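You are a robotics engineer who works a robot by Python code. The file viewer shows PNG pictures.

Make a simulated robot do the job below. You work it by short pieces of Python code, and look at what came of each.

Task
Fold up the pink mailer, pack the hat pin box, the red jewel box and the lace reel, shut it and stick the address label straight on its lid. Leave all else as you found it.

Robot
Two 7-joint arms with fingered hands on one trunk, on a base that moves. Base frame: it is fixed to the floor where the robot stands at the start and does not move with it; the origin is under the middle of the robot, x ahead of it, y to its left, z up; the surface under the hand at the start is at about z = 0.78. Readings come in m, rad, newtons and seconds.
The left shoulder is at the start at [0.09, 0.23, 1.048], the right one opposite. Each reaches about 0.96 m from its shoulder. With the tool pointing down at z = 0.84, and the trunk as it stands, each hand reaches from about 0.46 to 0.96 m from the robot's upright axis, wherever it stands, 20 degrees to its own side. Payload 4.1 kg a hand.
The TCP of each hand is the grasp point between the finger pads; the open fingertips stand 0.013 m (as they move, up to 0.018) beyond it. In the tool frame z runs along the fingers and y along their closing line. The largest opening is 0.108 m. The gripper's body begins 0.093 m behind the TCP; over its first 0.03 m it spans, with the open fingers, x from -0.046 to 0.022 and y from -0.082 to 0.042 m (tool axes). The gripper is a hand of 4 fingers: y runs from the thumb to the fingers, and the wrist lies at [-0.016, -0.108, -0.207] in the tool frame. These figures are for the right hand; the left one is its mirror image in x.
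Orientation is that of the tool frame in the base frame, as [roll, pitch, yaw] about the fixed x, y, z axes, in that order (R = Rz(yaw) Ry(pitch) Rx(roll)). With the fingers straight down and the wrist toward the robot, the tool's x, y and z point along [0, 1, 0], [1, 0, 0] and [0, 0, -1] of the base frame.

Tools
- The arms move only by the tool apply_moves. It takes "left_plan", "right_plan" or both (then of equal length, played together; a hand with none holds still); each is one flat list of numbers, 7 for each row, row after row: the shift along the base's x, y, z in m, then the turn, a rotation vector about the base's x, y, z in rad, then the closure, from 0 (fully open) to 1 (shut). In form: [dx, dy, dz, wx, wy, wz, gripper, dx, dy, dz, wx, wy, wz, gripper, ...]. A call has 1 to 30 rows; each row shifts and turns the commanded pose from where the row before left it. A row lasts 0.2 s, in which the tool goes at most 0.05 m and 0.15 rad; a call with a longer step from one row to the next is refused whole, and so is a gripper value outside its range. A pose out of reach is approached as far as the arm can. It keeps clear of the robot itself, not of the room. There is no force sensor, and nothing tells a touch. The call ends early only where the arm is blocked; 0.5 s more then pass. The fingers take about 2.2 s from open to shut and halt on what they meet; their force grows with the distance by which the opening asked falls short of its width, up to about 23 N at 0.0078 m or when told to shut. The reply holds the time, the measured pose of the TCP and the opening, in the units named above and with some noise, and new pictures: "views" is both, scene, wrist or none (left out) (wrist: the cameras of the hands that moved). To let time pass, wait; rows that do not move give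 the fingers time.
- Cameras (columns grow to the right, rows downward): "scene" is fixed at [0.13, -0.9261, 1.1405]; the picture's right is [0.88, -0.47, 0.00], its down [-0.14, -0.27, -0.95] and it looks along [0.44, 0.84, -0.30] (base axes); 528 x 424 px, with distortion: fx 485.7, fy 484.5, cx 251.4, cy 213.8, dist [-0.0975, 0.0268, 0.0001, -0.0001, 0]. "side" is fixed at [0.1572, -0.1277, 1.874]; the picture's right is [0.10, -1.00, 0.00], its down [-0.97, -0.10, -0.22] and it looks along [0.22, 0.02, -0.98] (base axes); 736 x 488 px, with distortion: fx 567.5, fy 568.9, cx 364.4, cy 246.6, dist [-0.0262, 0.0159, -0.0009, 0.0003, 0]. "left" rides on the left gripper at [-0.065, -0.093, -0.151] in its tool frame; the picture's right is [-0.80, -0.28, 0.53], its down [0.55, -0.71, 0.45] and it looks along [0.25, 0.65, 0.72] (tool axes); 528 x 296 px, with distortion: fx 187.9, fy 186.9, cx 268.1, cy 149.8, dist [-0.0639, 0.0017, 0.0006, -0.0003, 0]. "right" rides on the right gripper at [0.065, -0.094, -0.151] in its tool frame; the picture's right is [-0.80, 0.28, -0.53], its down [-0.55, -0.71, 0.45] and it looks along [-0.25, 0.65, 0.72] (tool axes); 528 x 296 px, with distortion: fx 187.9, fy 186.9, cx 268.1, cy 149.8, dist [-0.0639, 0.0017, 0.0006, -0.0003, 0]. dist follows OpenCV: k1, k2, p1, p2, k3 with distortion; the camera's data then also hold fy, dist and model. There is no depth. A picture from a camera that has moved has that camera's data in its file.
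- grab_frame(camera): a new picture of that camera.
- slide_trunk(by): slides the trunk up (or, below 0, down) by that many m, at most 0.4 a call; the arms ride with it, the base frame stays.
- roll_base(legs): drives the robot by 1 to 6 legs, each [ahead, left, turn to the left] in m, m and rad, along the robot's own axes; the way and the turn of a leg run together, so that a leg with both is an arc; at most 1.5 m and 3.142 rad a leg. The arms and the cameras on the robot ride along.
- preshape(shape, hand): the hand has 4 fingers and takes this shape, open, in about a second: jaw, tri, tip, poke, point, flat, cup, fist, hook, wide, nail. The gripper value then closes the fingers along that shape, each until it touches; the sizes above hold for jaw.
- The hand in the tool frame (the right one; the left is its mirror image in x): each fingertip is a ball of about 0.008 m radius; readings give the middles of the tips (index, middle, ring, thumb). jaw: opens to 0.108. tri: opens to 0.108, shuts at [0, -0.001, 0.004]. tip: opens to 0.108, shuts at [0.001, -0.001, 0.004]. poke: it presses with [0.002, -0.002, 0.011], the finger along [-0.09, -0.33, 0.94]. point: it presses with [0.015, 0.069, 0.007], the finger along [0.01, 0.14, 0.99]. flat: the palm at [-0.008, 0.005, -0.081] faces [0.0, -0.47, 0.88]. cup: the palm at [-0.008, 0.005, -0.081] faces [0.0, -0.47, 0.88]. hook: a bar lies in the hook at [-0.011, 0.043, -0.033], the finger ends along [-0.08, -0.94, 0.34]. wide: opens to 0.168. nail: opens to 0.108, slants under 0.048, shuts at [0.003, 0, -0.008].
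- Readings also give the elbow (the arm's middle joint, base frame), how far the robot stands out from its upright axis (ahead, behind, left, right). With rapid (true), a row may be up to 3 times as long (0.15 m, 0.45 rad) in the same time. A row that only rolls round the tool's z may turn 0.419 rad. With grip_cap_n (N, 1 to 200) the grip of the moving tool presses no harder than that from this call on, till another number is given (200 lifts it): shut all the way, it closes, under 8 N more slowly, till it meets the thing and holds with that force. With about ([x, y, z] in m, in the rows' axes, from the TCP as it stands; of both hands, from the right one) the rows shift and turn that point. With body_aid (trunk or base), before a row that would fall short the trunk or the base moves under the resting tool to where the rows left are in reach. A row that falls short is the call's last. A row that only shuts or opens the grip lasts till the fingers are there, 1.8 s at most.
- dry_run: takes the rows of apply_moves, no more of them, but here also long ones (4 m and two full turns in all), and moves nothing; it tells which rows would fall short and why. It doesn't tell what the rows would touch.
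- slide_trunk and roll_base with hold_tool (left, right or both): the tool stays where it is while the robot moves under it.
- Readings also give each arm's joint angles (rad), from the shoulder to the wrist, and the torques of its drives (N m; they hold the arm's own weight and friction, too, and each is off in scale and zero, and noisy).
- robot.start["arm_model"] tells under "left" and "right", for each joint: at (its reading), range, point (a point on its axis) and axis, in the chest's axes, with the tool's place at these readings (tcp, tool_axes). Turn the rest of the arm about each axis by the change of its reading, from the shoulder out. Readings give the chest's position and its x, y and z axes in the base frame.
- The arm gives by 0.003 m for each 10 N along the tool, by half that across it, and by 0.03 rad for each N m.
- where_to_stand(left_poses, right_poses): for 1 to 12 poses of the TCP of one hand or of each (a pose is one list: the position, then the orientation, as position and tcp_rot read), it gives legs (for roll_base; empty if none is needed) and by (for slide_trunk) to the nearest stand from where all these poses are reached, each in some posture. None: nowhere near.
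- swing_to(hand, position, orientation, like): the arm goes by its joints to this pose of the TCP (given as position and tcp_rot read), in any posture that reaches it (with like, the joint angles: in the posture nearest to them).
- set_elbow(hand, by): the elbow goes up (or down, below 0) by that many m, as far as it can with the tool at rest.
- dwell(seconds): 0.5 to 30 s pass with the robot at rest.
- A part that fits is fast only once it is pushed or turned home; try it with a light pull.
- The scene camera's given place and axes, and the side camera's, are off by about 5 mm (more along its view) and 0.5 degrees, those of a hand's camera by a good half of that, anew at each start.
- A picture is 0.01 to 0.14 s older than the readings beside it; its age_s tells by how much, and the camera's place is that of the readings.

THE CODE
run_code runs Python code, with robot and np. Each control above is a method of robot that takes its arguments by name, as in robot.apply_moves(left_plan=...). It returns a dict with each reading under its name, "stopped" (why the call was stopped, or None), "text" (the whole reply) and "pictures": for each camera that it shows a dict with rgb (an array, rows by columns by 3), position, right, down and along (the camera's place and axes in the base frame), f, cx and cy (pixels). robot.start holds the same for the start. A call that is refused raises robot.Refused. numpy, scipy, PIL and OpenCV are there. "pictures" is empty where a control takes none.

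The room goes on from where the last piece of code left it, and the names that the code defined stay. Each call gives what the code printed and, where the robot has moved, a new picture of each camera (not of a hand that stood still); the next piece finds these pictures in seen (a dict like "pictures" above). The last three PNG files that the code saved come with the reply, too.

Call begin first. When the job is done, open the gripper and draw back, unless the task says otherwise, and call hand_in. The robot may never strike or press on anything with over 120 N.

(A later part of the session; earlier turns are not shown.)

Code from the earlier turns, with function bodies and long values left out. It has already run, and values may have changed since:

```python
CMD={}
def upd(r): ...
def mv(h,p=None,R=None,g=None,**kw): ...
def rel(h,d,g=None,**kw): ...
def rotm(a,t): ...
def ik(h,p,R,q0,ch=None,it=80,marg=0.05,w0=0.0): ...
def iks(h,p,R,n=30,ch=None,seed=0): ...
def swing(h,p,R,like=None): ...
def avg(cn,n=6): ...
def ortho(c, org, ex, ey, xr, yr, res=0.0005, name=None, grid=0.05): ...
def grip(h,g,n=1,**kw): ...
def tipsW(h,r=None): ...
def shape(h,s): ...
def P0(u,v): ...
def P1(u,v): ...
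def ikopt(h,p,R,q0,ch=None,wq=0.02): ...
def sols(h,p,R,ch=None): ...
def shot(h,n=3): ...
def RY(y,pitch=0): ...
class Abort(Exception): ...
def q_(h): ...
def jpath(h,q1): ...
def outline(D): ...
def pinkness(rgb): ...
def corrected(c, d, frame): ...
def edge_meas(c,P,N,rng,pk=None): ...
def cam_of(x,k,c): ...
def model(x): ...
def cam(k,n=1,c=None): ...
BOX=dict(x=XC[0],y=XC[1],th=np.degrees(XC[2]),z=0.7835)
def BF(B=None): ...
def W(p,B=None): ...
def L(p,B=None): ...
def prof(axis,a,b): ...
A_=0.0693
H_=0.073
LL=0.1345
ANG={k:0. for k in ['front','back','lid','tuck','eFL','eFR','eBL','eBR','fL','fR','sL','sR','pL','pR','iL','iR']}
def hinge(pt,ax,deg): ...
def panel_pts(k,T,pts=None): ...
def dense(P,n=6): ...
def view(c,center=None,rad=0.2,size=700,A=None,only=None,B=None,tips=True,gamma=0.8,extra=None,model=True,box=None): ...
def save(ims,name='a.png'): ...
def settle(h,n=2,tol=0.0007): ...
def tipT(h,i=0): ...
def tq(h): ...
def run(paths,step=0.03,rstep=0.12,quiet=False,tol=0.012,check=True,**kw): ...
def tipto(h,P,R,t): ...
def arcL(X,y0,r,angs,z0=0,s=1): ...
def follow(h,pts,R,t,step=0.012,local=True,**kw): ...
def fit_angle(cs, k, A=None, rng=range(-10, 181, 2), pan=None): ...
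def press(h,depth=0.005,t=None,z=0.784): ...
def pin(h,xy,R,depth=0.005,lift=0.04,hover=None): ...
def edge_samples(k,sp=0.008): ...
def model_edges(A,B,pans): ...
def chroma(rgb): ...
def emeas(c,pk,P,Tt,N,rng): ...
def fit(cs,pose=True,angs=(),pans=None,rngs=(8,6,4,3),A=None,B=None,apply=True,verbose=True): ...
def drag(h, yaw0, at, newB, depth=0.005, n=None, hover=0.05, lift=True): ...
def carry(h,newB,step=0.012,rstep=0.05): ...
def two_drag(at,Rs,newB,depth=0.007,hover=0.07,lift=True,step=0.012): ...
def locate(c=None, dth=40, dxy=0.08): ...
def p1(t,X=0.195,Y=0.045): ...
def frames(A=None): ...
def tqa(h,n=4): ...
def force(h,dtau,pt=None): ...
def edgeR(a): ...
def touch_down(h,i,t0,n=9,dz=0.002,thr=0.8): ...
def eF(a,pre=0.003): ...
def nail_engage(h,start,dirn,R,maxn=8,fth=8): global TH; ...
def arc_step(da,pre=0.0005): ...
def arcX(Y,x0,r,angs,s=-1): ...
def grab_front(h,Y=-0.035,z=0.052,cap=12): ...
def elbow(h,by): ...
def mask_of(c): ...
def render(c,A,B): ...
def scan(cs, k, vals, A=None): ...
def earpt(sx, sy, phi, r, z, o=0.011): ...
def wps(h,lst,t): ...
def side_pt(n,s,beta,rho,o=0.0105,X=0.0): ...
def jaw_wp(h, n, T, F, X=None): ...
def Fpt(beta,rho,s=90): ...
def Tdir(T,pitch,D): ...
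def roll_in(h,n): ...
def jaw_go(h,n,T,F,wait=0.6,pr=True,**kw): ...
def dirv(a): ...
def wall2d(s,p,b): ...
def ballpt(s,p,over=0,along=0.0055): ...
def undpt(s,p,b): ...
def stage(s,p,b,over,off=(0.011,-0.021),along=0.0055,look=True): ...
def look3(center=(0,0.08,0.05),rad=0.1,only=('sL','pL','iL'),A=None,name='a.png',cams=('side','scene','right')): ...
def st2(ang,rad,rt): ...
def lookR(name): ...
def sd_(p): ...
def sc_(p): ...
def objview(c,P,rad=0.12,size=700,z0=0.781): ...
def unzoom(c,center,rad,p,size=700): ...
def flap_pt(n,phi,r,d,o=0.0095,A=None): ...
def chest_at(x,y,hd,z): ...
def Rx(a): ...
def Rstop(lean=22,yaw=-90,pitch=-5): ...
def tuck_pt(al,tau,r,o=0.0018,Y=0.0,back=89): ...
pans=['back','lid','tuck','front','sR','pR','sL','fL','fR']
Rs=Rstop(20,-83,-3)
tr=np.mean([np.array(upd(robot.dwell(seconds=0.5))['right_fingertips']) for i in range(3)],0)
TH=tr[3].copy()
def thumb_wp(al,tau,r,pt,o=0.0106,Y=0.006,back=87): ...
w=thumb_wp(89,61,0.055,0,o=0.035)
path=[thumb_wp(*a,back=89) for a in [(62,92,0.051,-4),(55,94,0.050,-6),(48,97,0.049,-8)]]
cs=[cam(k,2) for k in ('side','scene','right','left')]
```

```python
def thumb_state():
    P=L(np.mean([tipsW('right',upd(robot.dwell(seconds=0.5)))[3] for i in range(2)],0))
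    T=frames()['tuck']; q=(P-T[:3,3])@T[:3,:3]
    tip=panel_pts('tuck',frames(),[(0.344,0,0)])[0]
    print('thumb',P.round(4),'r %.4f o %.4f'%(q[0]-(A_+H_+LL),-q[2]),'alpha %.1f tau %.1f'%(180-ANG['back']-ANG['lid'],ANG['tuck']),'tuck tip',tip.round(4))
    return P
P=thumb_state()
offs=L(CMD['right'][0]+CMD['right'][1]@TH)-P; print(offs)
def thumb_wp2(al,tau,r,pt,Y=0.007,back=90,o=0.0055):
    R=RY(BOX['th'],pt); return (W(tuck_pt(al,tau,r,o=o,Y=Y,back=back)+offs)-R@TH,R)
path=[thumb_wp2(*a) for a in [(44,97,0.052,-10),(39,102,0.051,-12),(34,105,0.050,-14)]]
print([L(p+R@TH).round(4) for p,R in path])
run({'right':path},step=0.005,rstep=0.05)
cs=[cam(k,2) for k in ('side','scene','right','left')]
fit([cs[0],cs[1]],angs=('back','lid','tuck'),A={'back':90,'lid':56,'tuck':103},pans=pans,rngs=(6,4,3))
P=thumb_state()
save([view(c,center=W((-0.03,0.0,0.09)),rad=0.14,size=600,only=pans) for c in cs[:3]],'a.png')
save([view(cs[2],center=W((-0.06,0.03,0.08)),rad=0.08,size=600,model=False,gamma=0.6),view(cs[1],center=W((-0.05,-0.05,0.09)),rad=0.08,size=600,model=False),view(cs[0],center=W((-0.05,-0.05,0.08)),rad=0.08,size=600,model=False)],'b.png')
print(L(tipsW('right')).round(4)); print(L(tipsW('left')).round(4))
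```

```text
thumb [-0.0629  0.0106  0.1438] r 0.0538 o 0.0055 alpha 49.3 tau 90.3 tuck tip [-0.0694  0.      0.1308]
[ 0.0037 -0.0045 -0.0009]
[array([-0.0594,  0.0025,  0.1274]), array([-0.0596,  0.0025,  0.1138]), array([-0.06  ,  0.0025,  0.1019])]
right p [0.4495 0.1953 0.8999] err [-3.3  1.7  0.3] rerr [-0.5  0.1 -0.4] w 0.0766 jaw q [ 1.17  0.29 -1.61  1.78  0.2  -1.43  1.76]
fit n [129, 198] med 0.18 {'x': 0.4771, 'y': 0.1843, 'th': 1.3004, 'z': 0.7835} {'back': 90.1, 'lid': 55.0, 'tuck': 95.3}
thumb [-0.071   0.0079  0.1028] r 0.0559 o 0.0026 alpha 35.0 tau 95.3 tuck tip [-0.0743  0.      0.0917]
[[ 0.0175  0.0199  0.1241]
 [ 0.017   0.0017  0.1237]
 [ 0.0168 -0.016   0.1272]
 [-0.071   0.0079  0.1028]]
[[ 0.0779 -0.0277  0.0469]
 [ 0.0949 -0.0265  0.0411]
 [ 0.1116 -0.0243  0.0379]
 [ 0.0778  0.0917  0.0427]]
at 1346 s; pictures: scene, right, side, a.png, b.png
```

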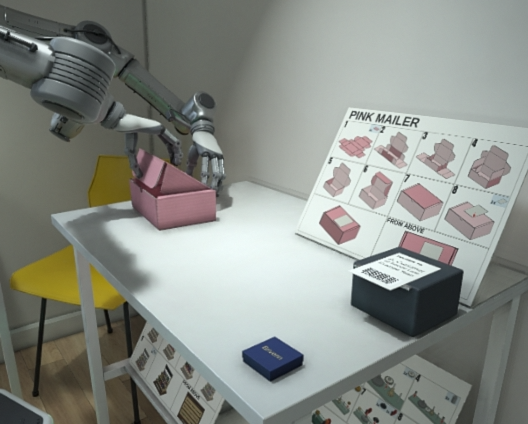

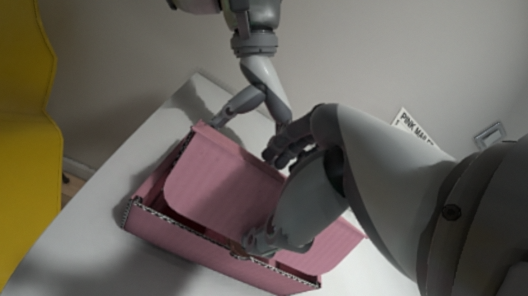

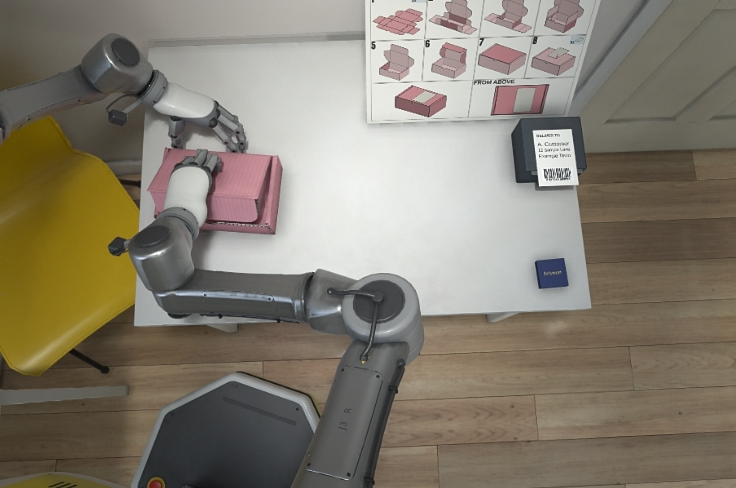

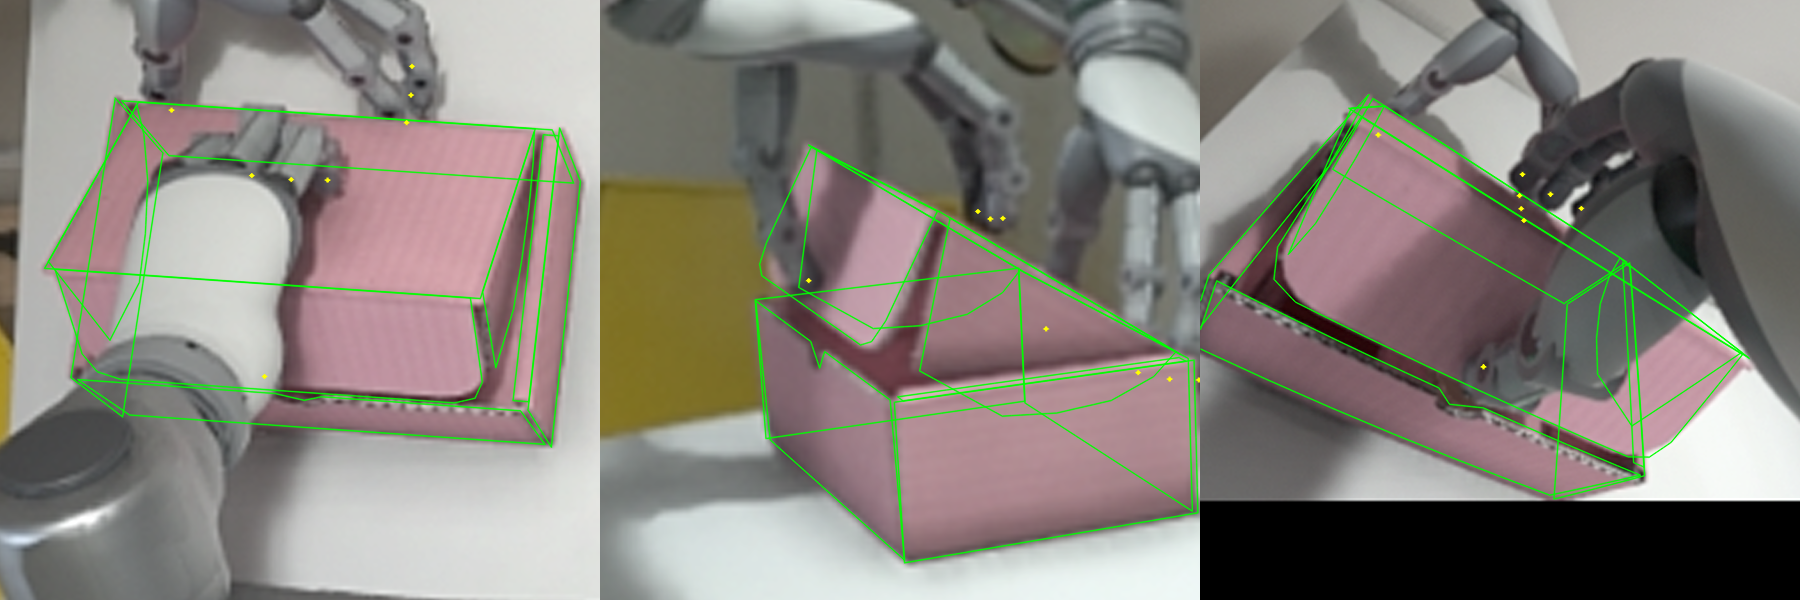

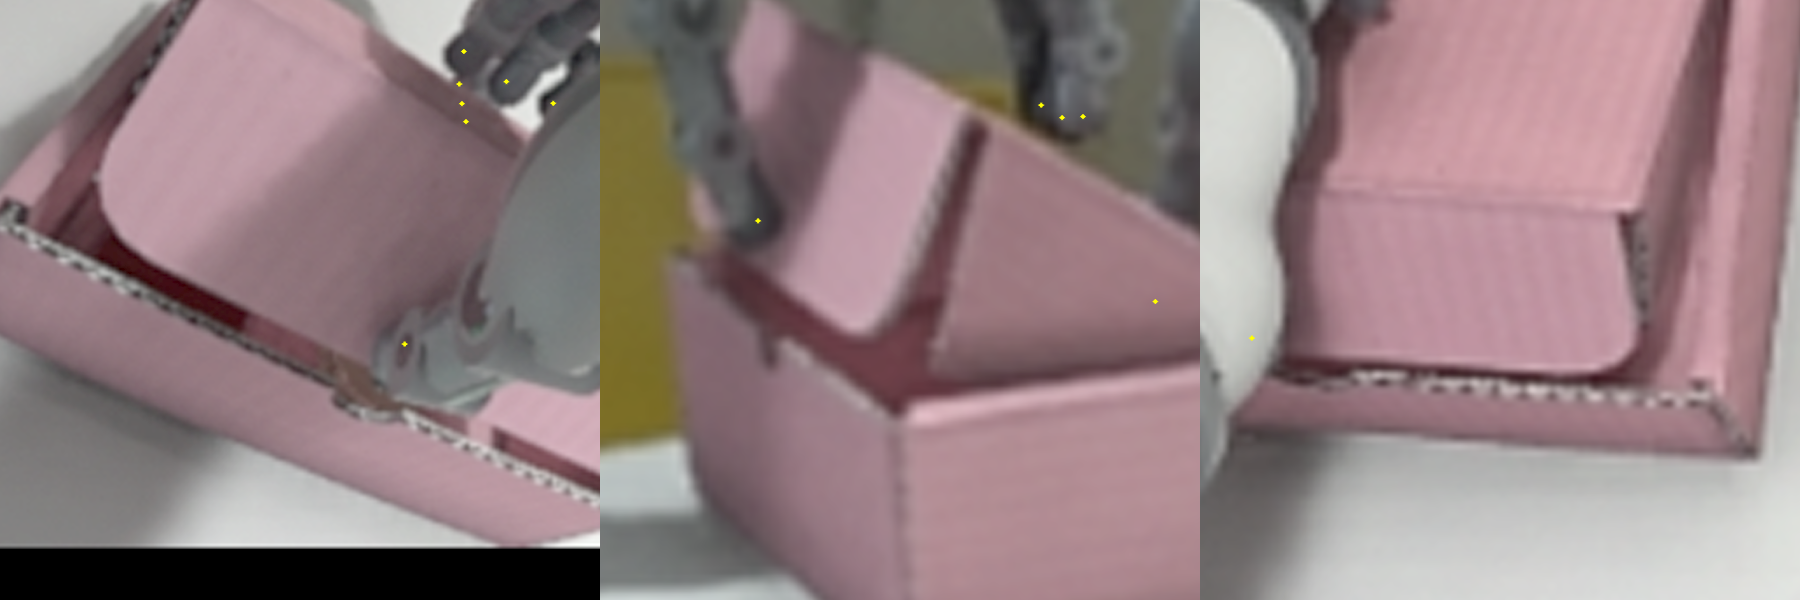

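```python
FI=(tr[0]+tr[1])/2
def lid_pitch(al,Tl,of=0.007,back=90):
    # pitch at which the finger tips just touch the lid when the thumb is at Tl (local)
    Tm=frames({'back':back,'lid':180-back-al})['lid']
    def f(pt):
        P=Tl+RY(0,pt)@(FI-TH); return -((P-Tm[:3,3])@Tm[:3,:3])[2]-of
    from scipy.optimize import brentq
    return brentq(f,-35,30)
for a in [(35,96,0.056),(34,104,0.055),(31,105,0.054),(27,105,0.046),(22,103,0.038),(15,99,0.025)]:
    Tl=tuck_pt(*a,o=0.005,Y=0.006,back=90); print(a,Tl.round(4),round(lid_pitch(a[0],Tl),1),'tip',tuck_pt(a[0],a[1],0.067,o=0,back=90).round(4))
offs=L(CMD['right'][0]+CMD['right'][1]@TH)-P; print(offs)
path=[thumb_wp2(34,104,0.055,-12,Y=0.005,o=0.004),thumb_wp2(32,106,0.055,-11,Y=0.004,o=0.004)]
run({'right':path},step=0.003,rstep=0.05)
cs=[cam(k,2) for k in ('side','scene','right','left')]
fit([cs[0],cs[1]],angs=('back','lid','tuck'),A={'back':90,'lid':58,'tuck':105},pans=pans,rngs=(5,4,3))
P=thumb_state()
save([view(c,center=W((-0.03,0.0,0.09)),rad=0.14,size=600,only=pans) for c in cs[:3]],'a.png')
save([view(cs[2],center=W((-0.06,0.03,0.08)),rad=0.08,size=600,model=False,gamma=0.6),view(cs[1],center=W((-0.05,-0.05,0.09)),rad=0.08,size=600,model=False),view(cs[0],center=W((-0.05,-0.05,0.08)),rad=0.08,size=600,model=False)],'b.png')
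print(L(tipsW('right')).round(4)); print(L(tipsW('left')).round(4))
```

```text
(35, 96, 0.056) [-0.0724  0.006   0.1036] -9.2 tip [-0.0734  0.      0.0915]
(34, 104, 0.055) [-0.0657  0.006   0.0982] -8.8 tip [-0.0651  0.      0.0853]
(31, 105, 0.054) [-0.0657  0.006   0.0917] -10.8 tip [-0.0645  0.      0.0779]
(27, 105, 0.046) [-0.065   0.006   0.0901] -8.6 tip [-0.0645  0.      0.0685]
(22, 103, 0.038) [-0.0663  0.006   0.0866] -7.9 tip [-0.0659  0.      0.0572]
(15, 99, 0.025) [-0.0682  0.006   0.0835] -6.0 tip [-0.0676  0.      0.0412]
[ 0.0036 -0.003  -0.0009]
right p [0.4581 0.1938 0.8892] err [-2.7  3.3  2.2] rerr [-0.2  0.1 -0.1] w 0.0765 jaw q [ 1.17  0.3  -1.6   1.74  0.25 -1.36  1.71]
fit n [134, 185] med 0.23 {'x': 0.4782, 'y': 0.1834, 'th': 1.8476, 'z': 0.7835} {'back': 89.9, 'lid': 57.3, 'tuck': 100.0}
thumb [-0.0638  0.0066  0.0935] r 0.0562 o -0.0016 alpha 32.8 tau 100.0 tuck tip [-0.0696  0.      0.084 ]
[[ 0.0256  0.0197  0.1111]
 [ 0.0253  0.0015  0.1106]
 [ 0.0254 -0.0162  0.114 ]
 [-0.0646  0.0064  0.0935]]
[[ 0.0771 -0.0297  0.047 ]
 [ 0.095  -0.0278  0.0406]
 [ 0.1117 -0.0257  0.0374]
 [ 0.0788  0.0892  0.0425]]
at 1351 s; pictures: scene, right, left, side, a.png, b.png
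```

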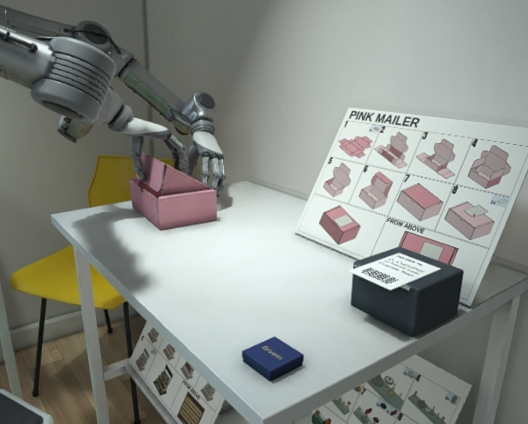

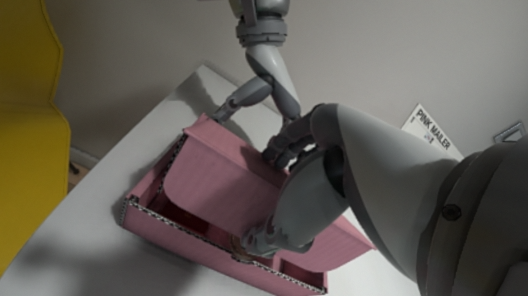

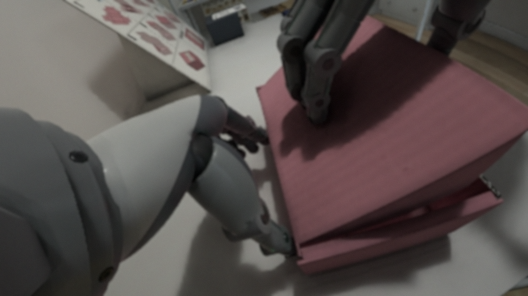

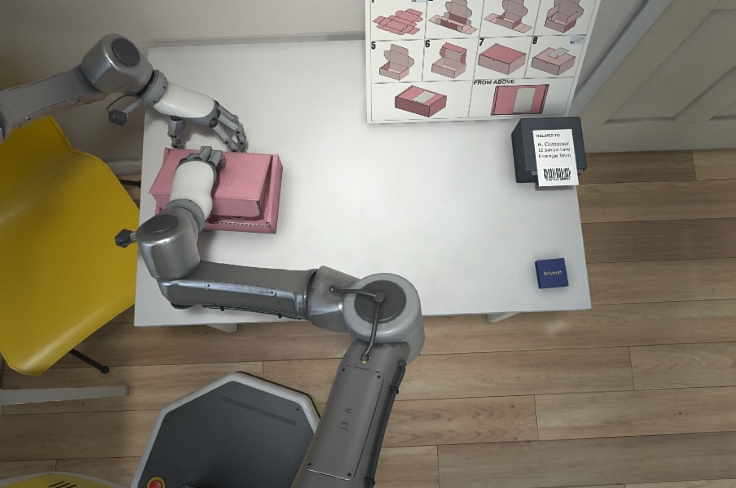

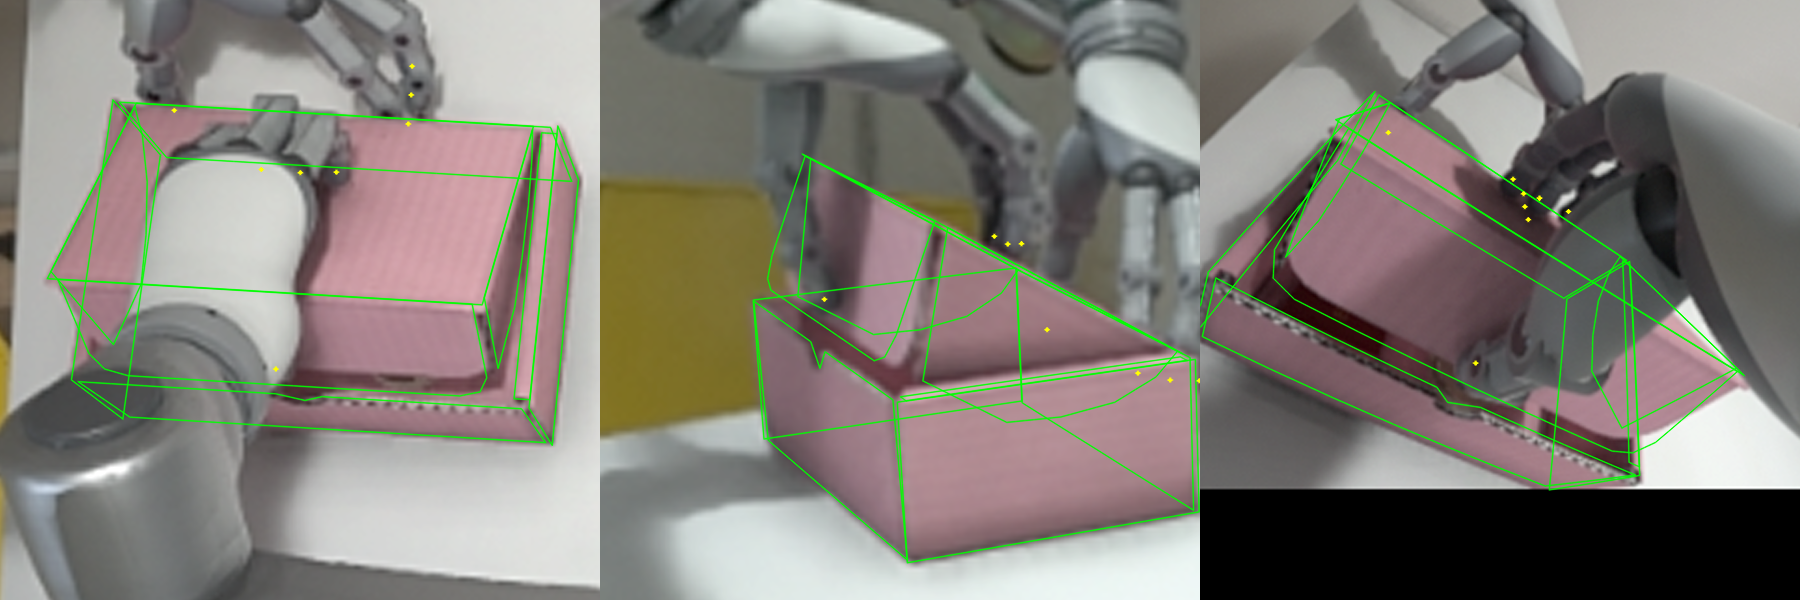

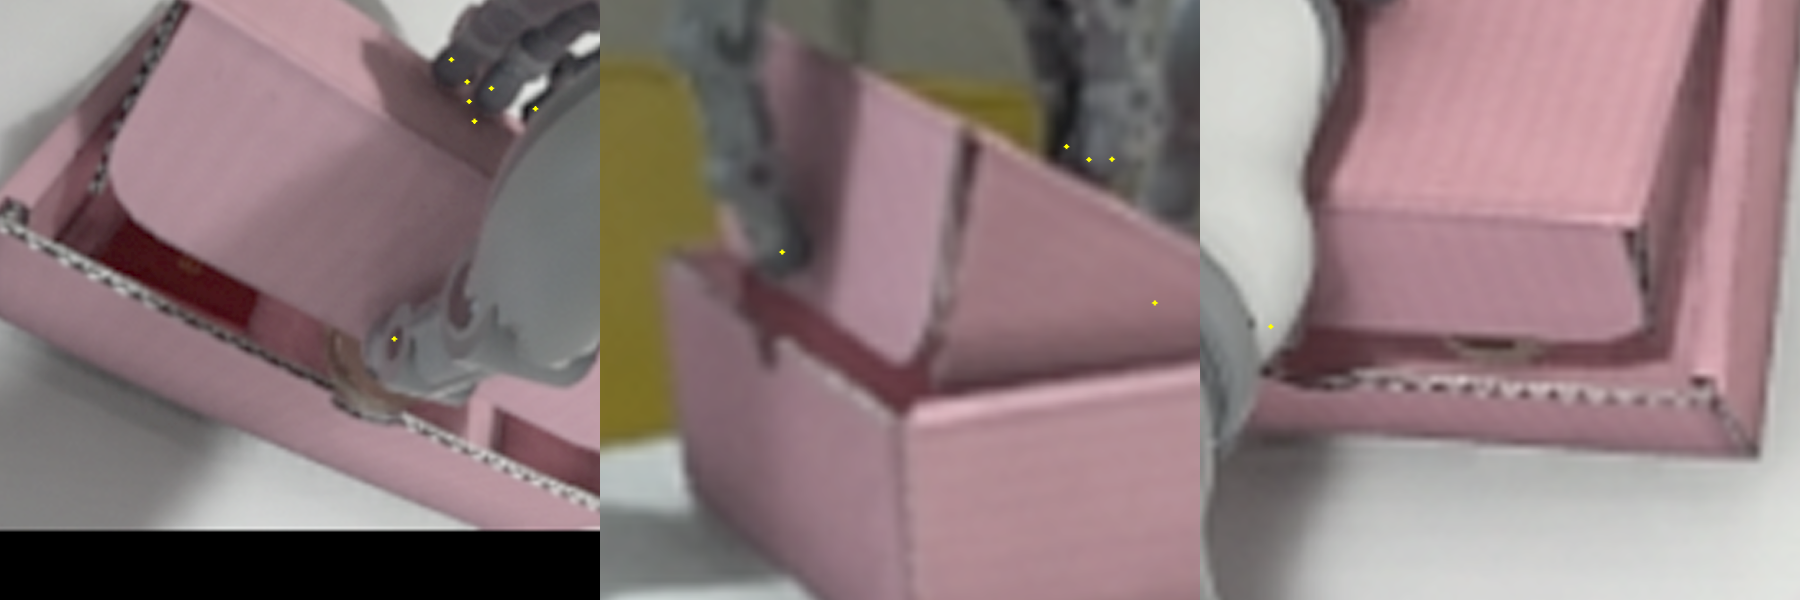

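```python
fit([cs[0],cs[1],cs[2]],pose=False,angs=('lid','tuck'),A={'back':90,'lid':57.5,'tuck':111},pans=['lid','tuck','fR'],rngs=(3,2,2))
P=thumb_state()
Tm=frames()['lid']; print('finger o',[-((p-Tm[:3,3])@Tm[:3,:3])[2].round(4) for p in L(tipsW('right'))[:3]])
def tw(Tl,pt):
    R=RY(BOX['th'],pt); return (W(np.array(Tl)+offs)-R@TH,R)
offs=np.array([0.003,-0.003,-0.002])
T1=np.array([-0.066,0.004,0.089]); T2=np.array([-0.068,0.003,0.087])
print(lid_pitch(29,T1),lid_pitch(23,T2))
run({'right':[tw(T1,lid_pitch(29,T1)),tw(T2,lid_pitch(23,T2))]},step=0.003,rstep=0.02)
cs=[cam(k,2) for k in ('side','scene','right','left')]
fit([cs[0],cs[1]],angs=('back','lid'),A={'back':90,'lid':65,'tuck':106},pans=[p for p in pans if p!='tuck'],rngs=(5,4,3))
P=thumb_state()
save([view(c,center=W((-0.03,0.0,0.09)),rad=0.14,size=600,only=pans) for c in cs[:3]],'a.png')
save([view(cs[2],center=W((-0.06,0.03,0.08)),rad=0.08,size=600,model=False,gamma=0.6),view(cs[1],center=W((-0.05,-0.05,0.09)),rad=0.08,size=600,model=False),view(cs[0],center=W((-0.05,-0.05,0.08)),rad=0.08,size=600,model=False)],'b.png')
print(L(tipsW('right')).round(4)); print(L(tipsW('left')).round(4))
```

```text
fit n [31, 61, 28] med 0.14 {'x': 0.4782, 'y': 0.1834, 'th': 1.8476, 'z': 0.7835} {'lid': 57.3, 'tuck': 108.5}
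thumb [-0.0647  0.0064  0.0936] r 0.0555 o 0.0074 alpha 32.7 tau 108.5 tuck tip [-0.0604  0.      0.0805]
finger o [np.float64(0.0085), np.float64(0.0079), np.float64(0.0108)]
-11.279410603613236 -8.805884919551836
right p [0.4569 0.1924 0.8816] err [-0.5  4.1  2.9] rerr [-0.2 -0.8 -0. ] w 0.0785 jaw q [ 1.17  0.3  -1.61  1.73  0.27 -1.33  1.71]
fit n [133, 159] med 0.19 {'x': 0.4772, 'y': 0.1828, 'th': 2.2364, 'z': 0.7835} {'back': 90.0, 'lid': 63.4}
thumb [-0.0647  0.0061  0.0874] r 0.0474 o 0.0051 alpha 26.5 tau 106.0 tuck tip [-0.0633  0.      0.067 ]
[[ 0.024   0.0194  0.1011]
 [ 0.0267 -0.0004  0.1018]
 [ 0.0195 -0.0178  0.104 ]
 [-0.0647  0.0061  0.0874]]
[[ 0.0768 -0.0228  0.0451]
 [ 0.0958 -0.0277  0.0408]
 [ 0.1125 -0.0257  0.0376]
 [ 0.08    0.0935  0.0417]]
at 1355 s; pictures: scene, right, left, side, a.png, b.png
```

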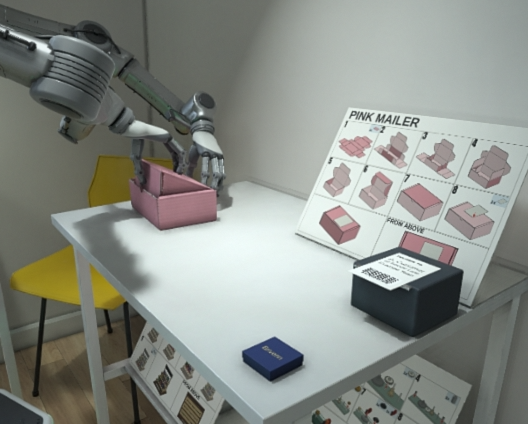

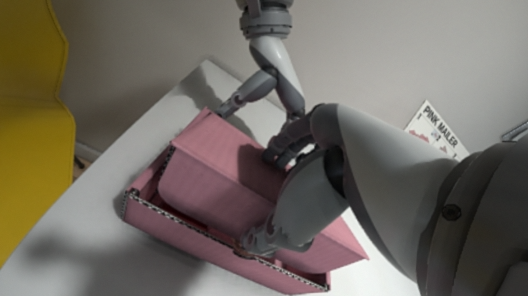

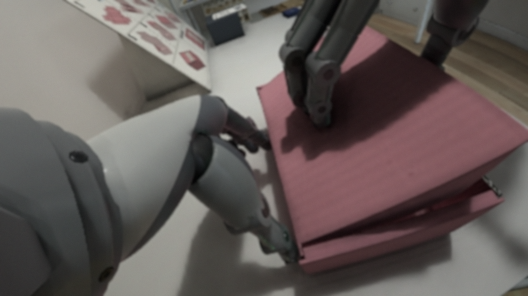

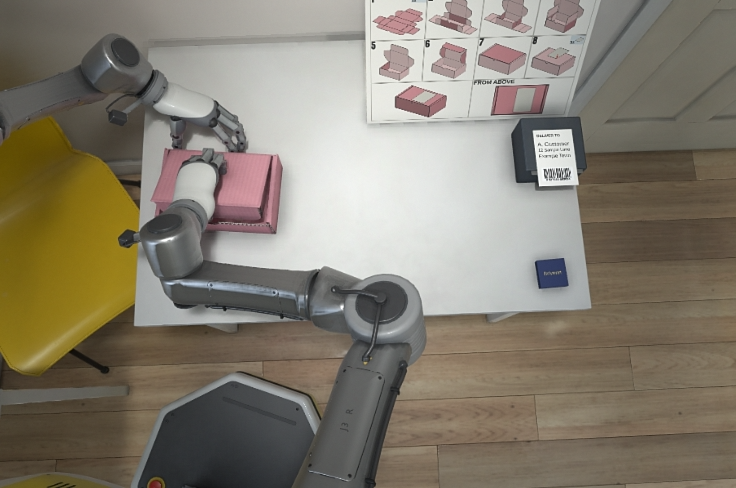

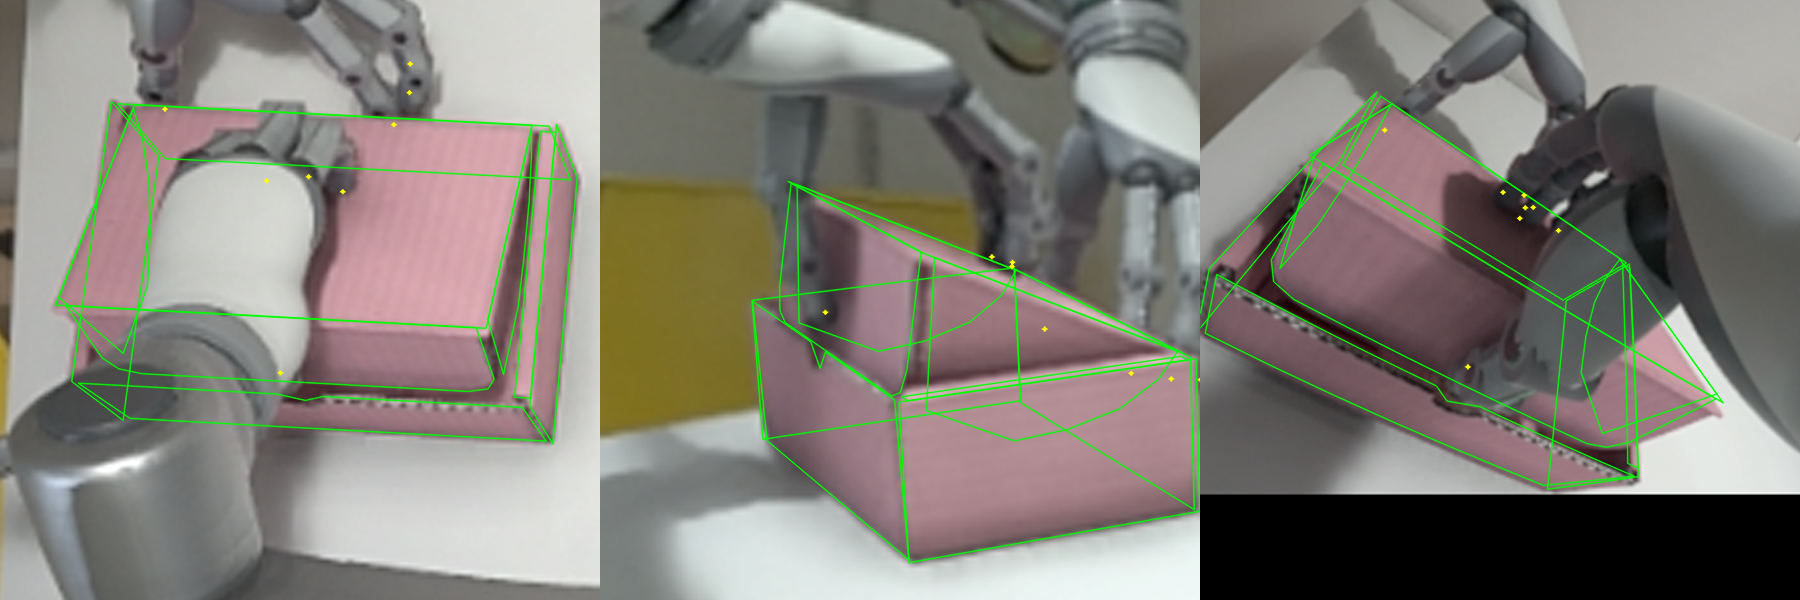

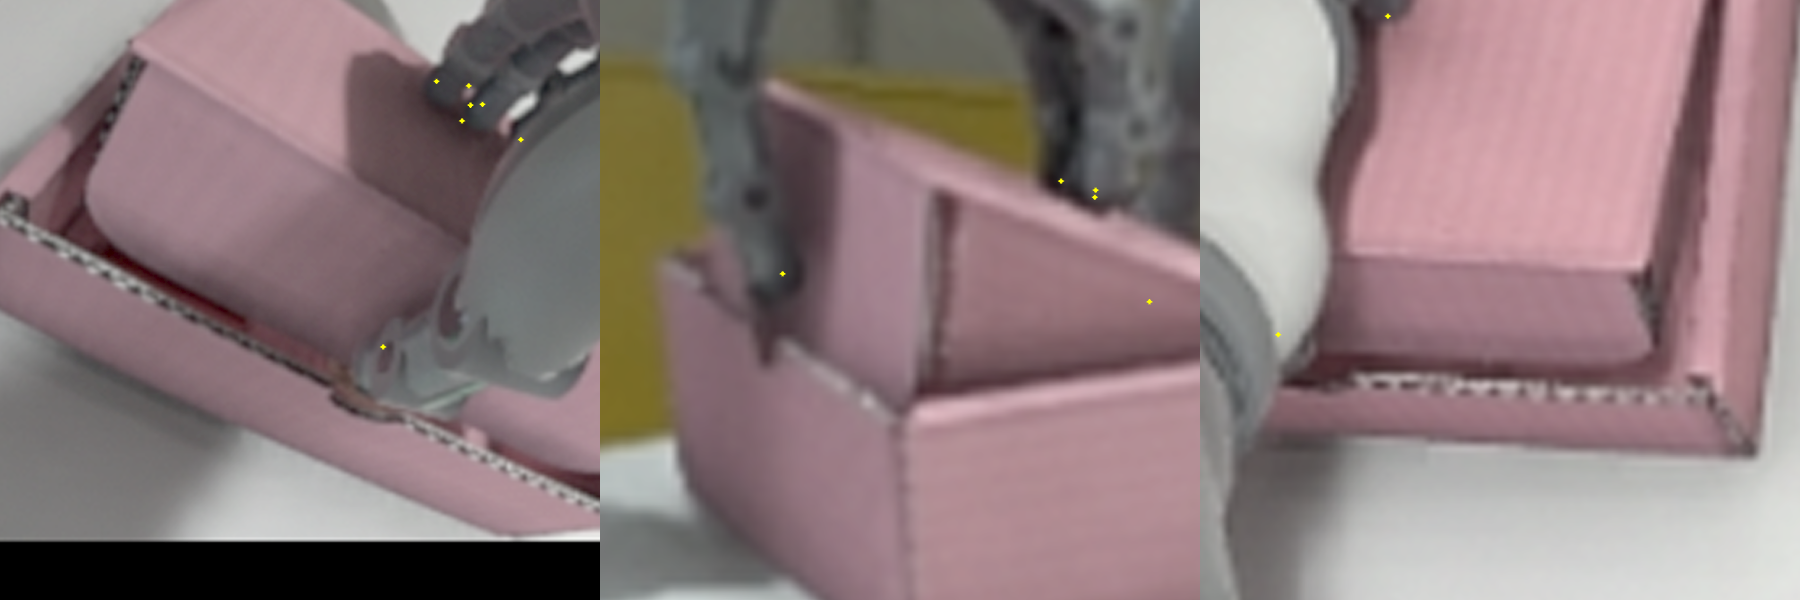

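```python
def fw(al,d,pt,g,dz=-0.004,Y=0.006,of=0.0075):
    R=RY(BOX['th'],pt); a=np.radians(al)
    F=np.array([A_-d*np.cos(a)+of*np.sin(a),Y,H_+d*np.sin(a)+of*np.cos(a)+dz])
    t=np.array([0,0.0615-0.054*g,0.0034])
    return (W(F)-R@t,R,g)
print(L(CMD['right'][0]+CMD['right'][1]@FI))
path=[fw(23,0.053,-7,0.24),fw(21.5,0.053,-5.5,0.17),fw(20,0.053,-4,0.1),fw(15,0.053,-1.5,0.1),fw(10,0.053,1,0.1)]
print([L(p+R@np.array([0,0.0615-0.054*g,0.0034])).round(4) for p,R,g in path])
run({'right':path},step=0.002,rstep=0.02)
cs=[cam(k,2) for k in ('side','scene','right','left')]
fit([cs[0],cs[1]],angs=('back','lid'),A={'back':89,'lid':79,'tuck':96},pans=['back','lid','front','sR','pR','sL'],rngs=(5,4,3))
save([view(c,center=W((-0.03,0.0,0.08)),rad=0.14,size=600,only=['back','lid','front','sR','sL']) for c in cs[:3]],'a.png')
print(L(tipsW('right')).round(4)); print(L(tipsW('left')).round(4))
```

```text
[0.0256 0.006  0.0988]
[array([0.0234, 0.006 , 0.0966]), array([0.0227, 0.006 , 0.0954]), array([0.0221, 0.006 , 0.0942]), array([0.02 , 0.006, 0.09 ]), array([0.0184, 0.006 , 0.0856])]
right p [0.4379 0.1904 0.8745] err [-1.5  3.   1. ] rerr [-0.5 -0.8 -0. ] w 0.0973 jaw q [ 1.19  0.3  -1.57  1.75  0.48 -1.33  1.63]
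fit n [109, 131] med 0.21 {'x': 0.4713, 'y': 0.1816, 'th': 1.9801, 'z': 0.7835} {'back': 89.9, 'lid': 81.8}
[[ 0.0225  0.0188  0.0871]
 [ 0.0219 -0.0004  0.0869]
 [ 0.0227 -0.016   0.0906]
 [-0.0893  0.003   0.0883]]
[[ 0.0836 -0.026   0.0465]
 [ 0.1015 -0.0252  0.041 ]
 [ 0.1182 -0.0231  0.0378]
 [ 0.0857  0.096   0.0422]]
at 1359 s; pictures: scene, right, side, a.png
```

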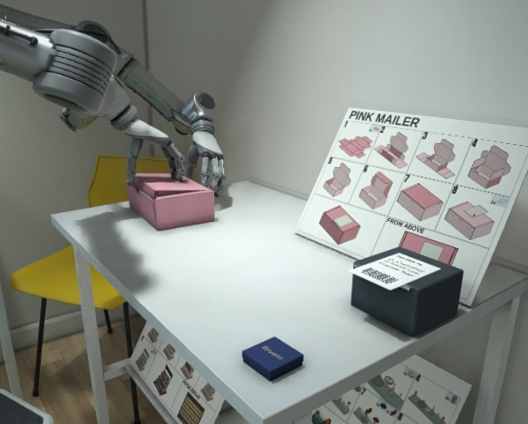

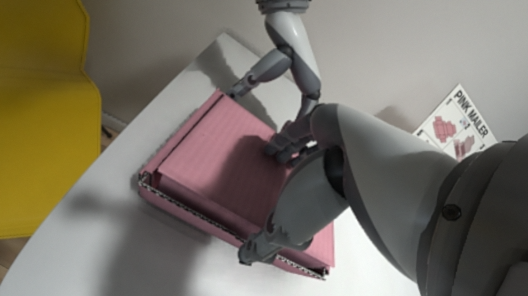

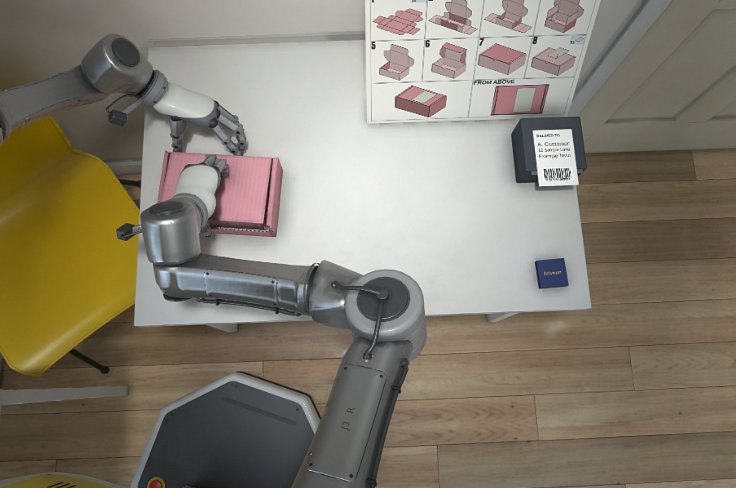

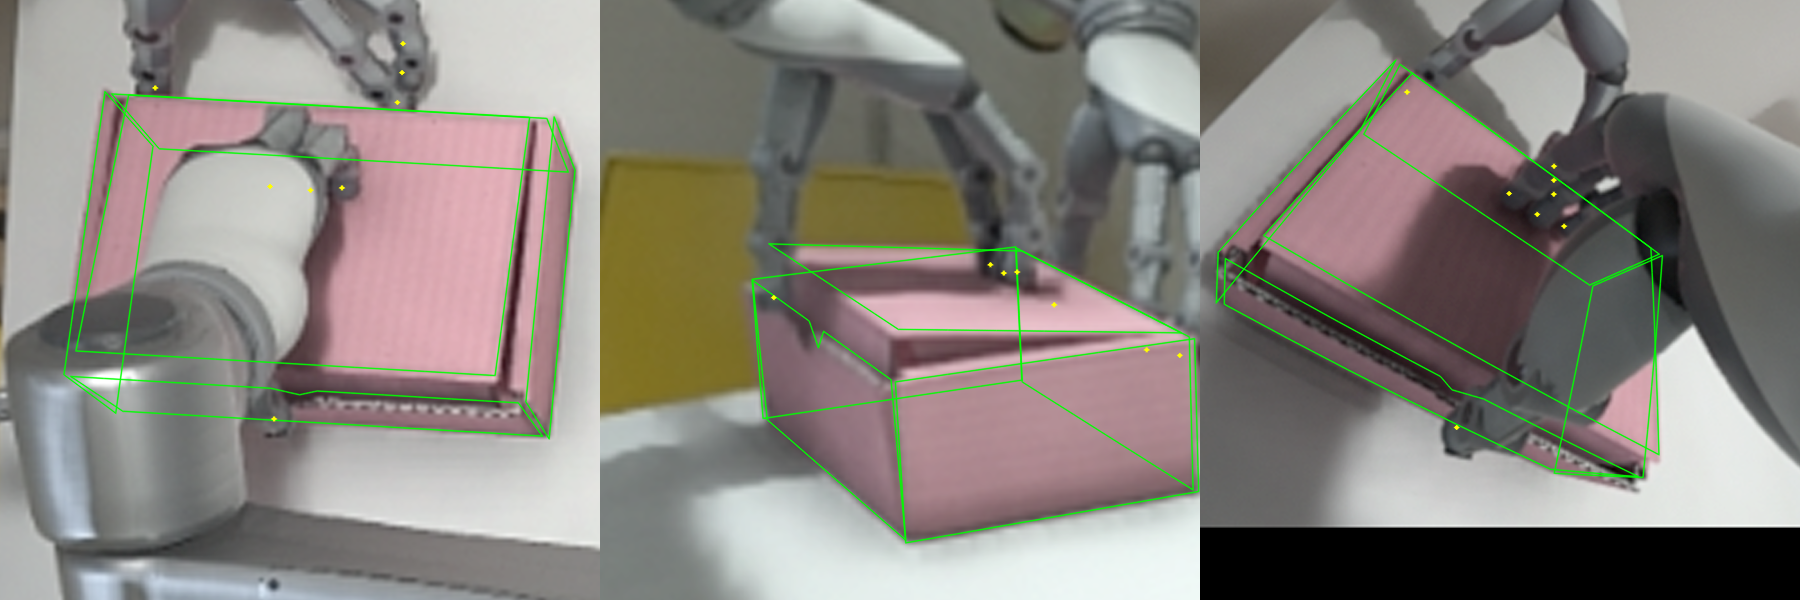

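```python
path=[fw(5,0.05,3,0.1),fw(0,0.05,5,0.1,dz=-0.003)]
run({'right':path},step=0.002,rstep=0.02)
cs=[cam(k,2) for k in ('side','scene','right','left')]
fit([cs[0],cs[1]],angs=('back','lid'),A={'back':89,'lid':90,'tuck':90},pans=['back','lid','sR','pR','sL'],rngs=(5,4,3))
save([view(c,center=W((-0.03,0.0,0.07)),rad=0.14,size=600,model=False) for c in cs[:3]],'a.png')
print(L(tipsW('right')).round(4))
```

```text
right p [0.4342 0.1873 0.8706] err [-0.6  1.   1.3] rerr [-0.3 -0.8 -0. ] w 0.0977 jaw q [ 1.2   0.3  -1.55  1.73  0.57 -1.34  1.59]
fit n [95, 110] med 0.17 {'x': 0.4728, 'y': 0.1818, 'th': 1.9269, 'z': 0.7835} {'back': 91.2, 'lid': 87.2}
[[ 0.0172  0.0159  0.0783]
 [ 0.016  -0.0037  0.0792]
 [ 0.017  -0.0194  0.0828]
 [-0.0948  0.      0.0883]]
at 1360 s; pictures: scene, right, side, a.png
```

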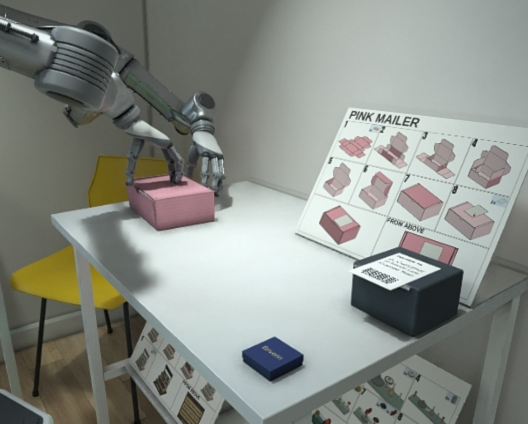

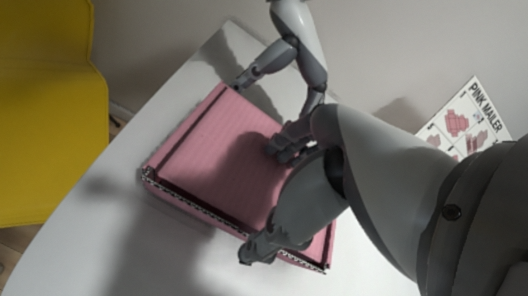

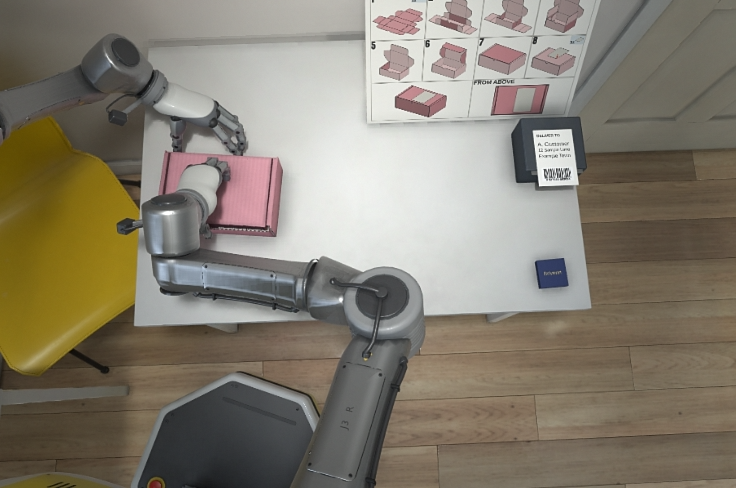

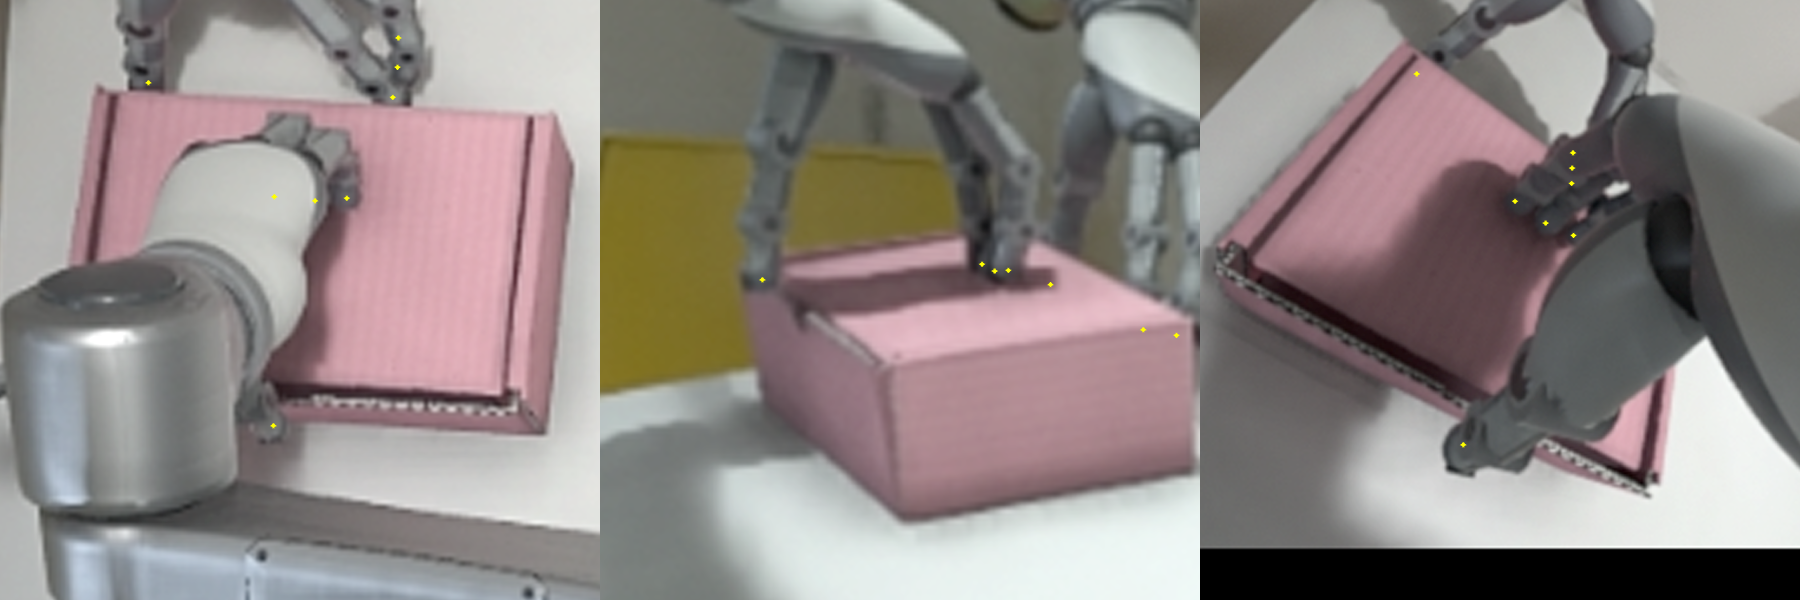

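```python
rel('right',(0,0,0.012),step=0.002)
upd(robot.dwell(seconds=1.0))
c1=[cam(k,2) for k in ('side','scene','right')]
save([view(c,center=W((-0.03,0.0,0.07)),rad=0.14,size=600,model=False) for c in c1],'a.png')
print(L(tipsW('right')).round(4))
```

```text
right p [0.4342 0.1897 0.8801] err [-0.6  3.4 -1.2] rerr [-0.4 -0.2 -0.1] w 0.0976 jaw q [ 1.21  0.3  -1.53  1.75  0.6  -1.35  1.58]
[[ 0.0172  0.018   0.0872]
 [ 0.0161 -0.0016  0.0881]
 [ 0.0171 -0.0173  0.0917]
 [-0.0946  0.0023  0.0984]]
at 1363 s; pictures: scene, right, side, a.png
```

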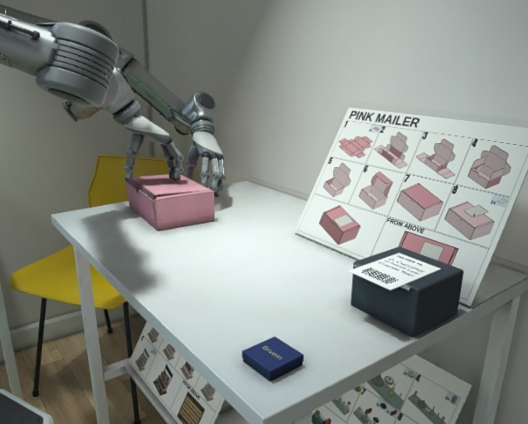

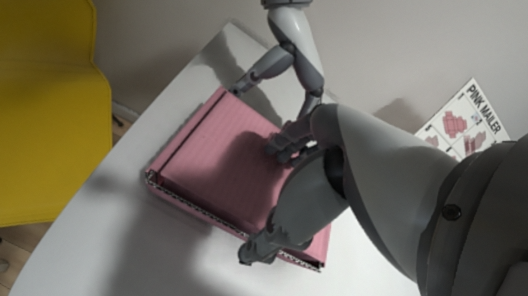

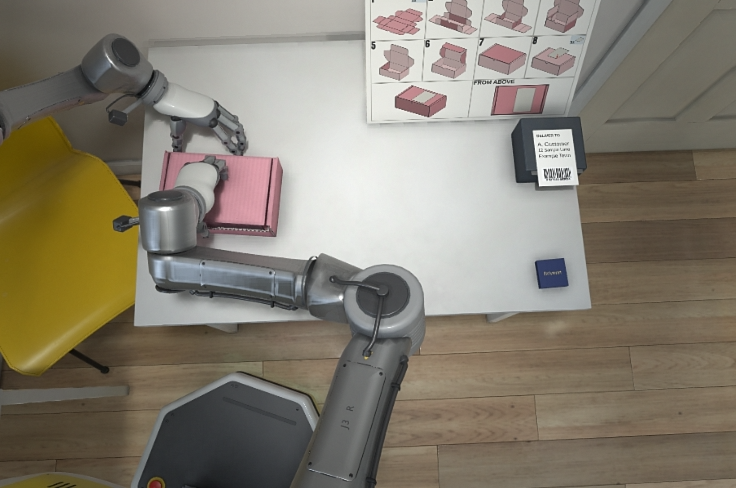

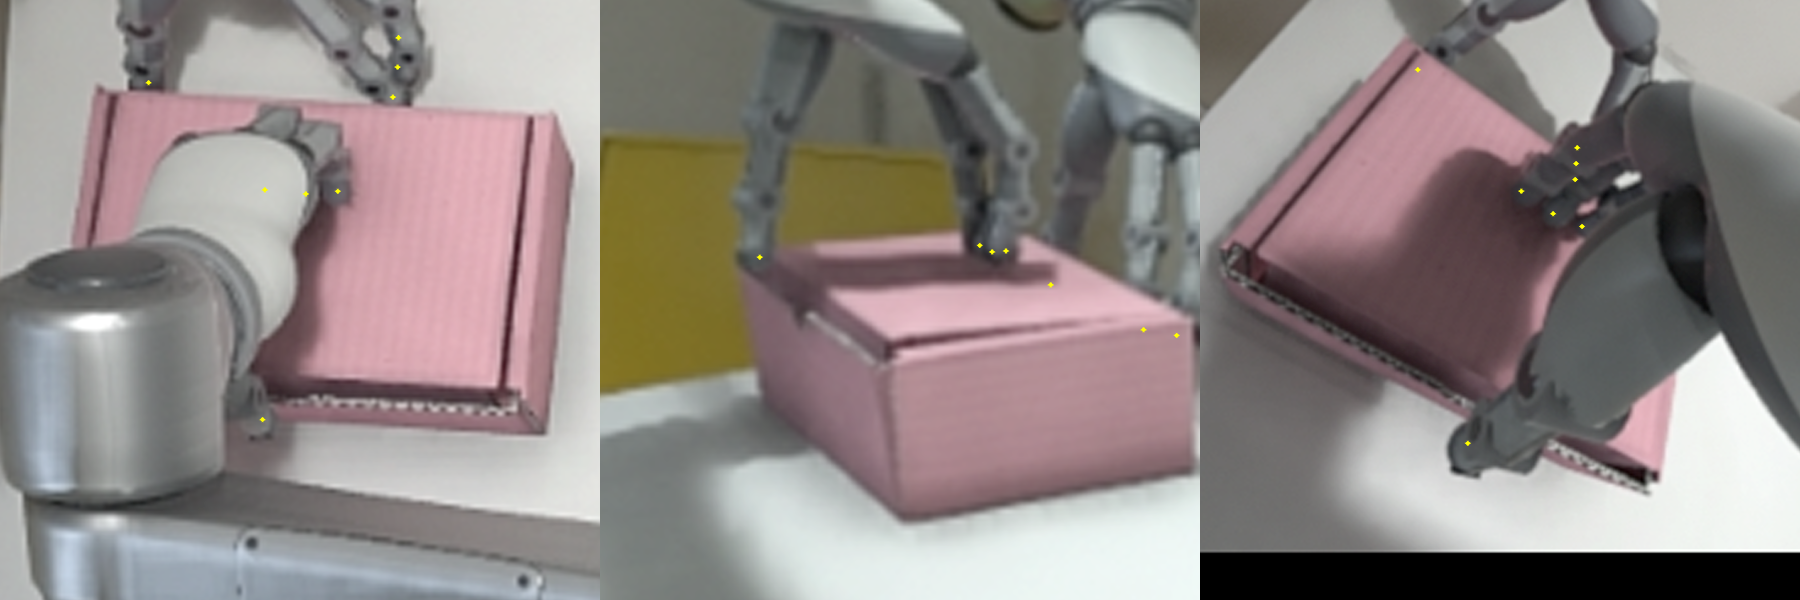

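```python
ims=[]
def lid_meas(n=2):
    cs=[cam(k,n) for k in ('side','scene','right')]
    return cs
for i in range(3):
    c=cam('scene',2); ims.append(view(c,center=W((-0.04,-0.09,0.07)),rad=0.06,size=600,model=False,tips=False))
    upd(robot.dwell(seconds=5.0))
save(ims,'a.png')
```

```text
at 1378 s; pictures: scene, side, a.png
```

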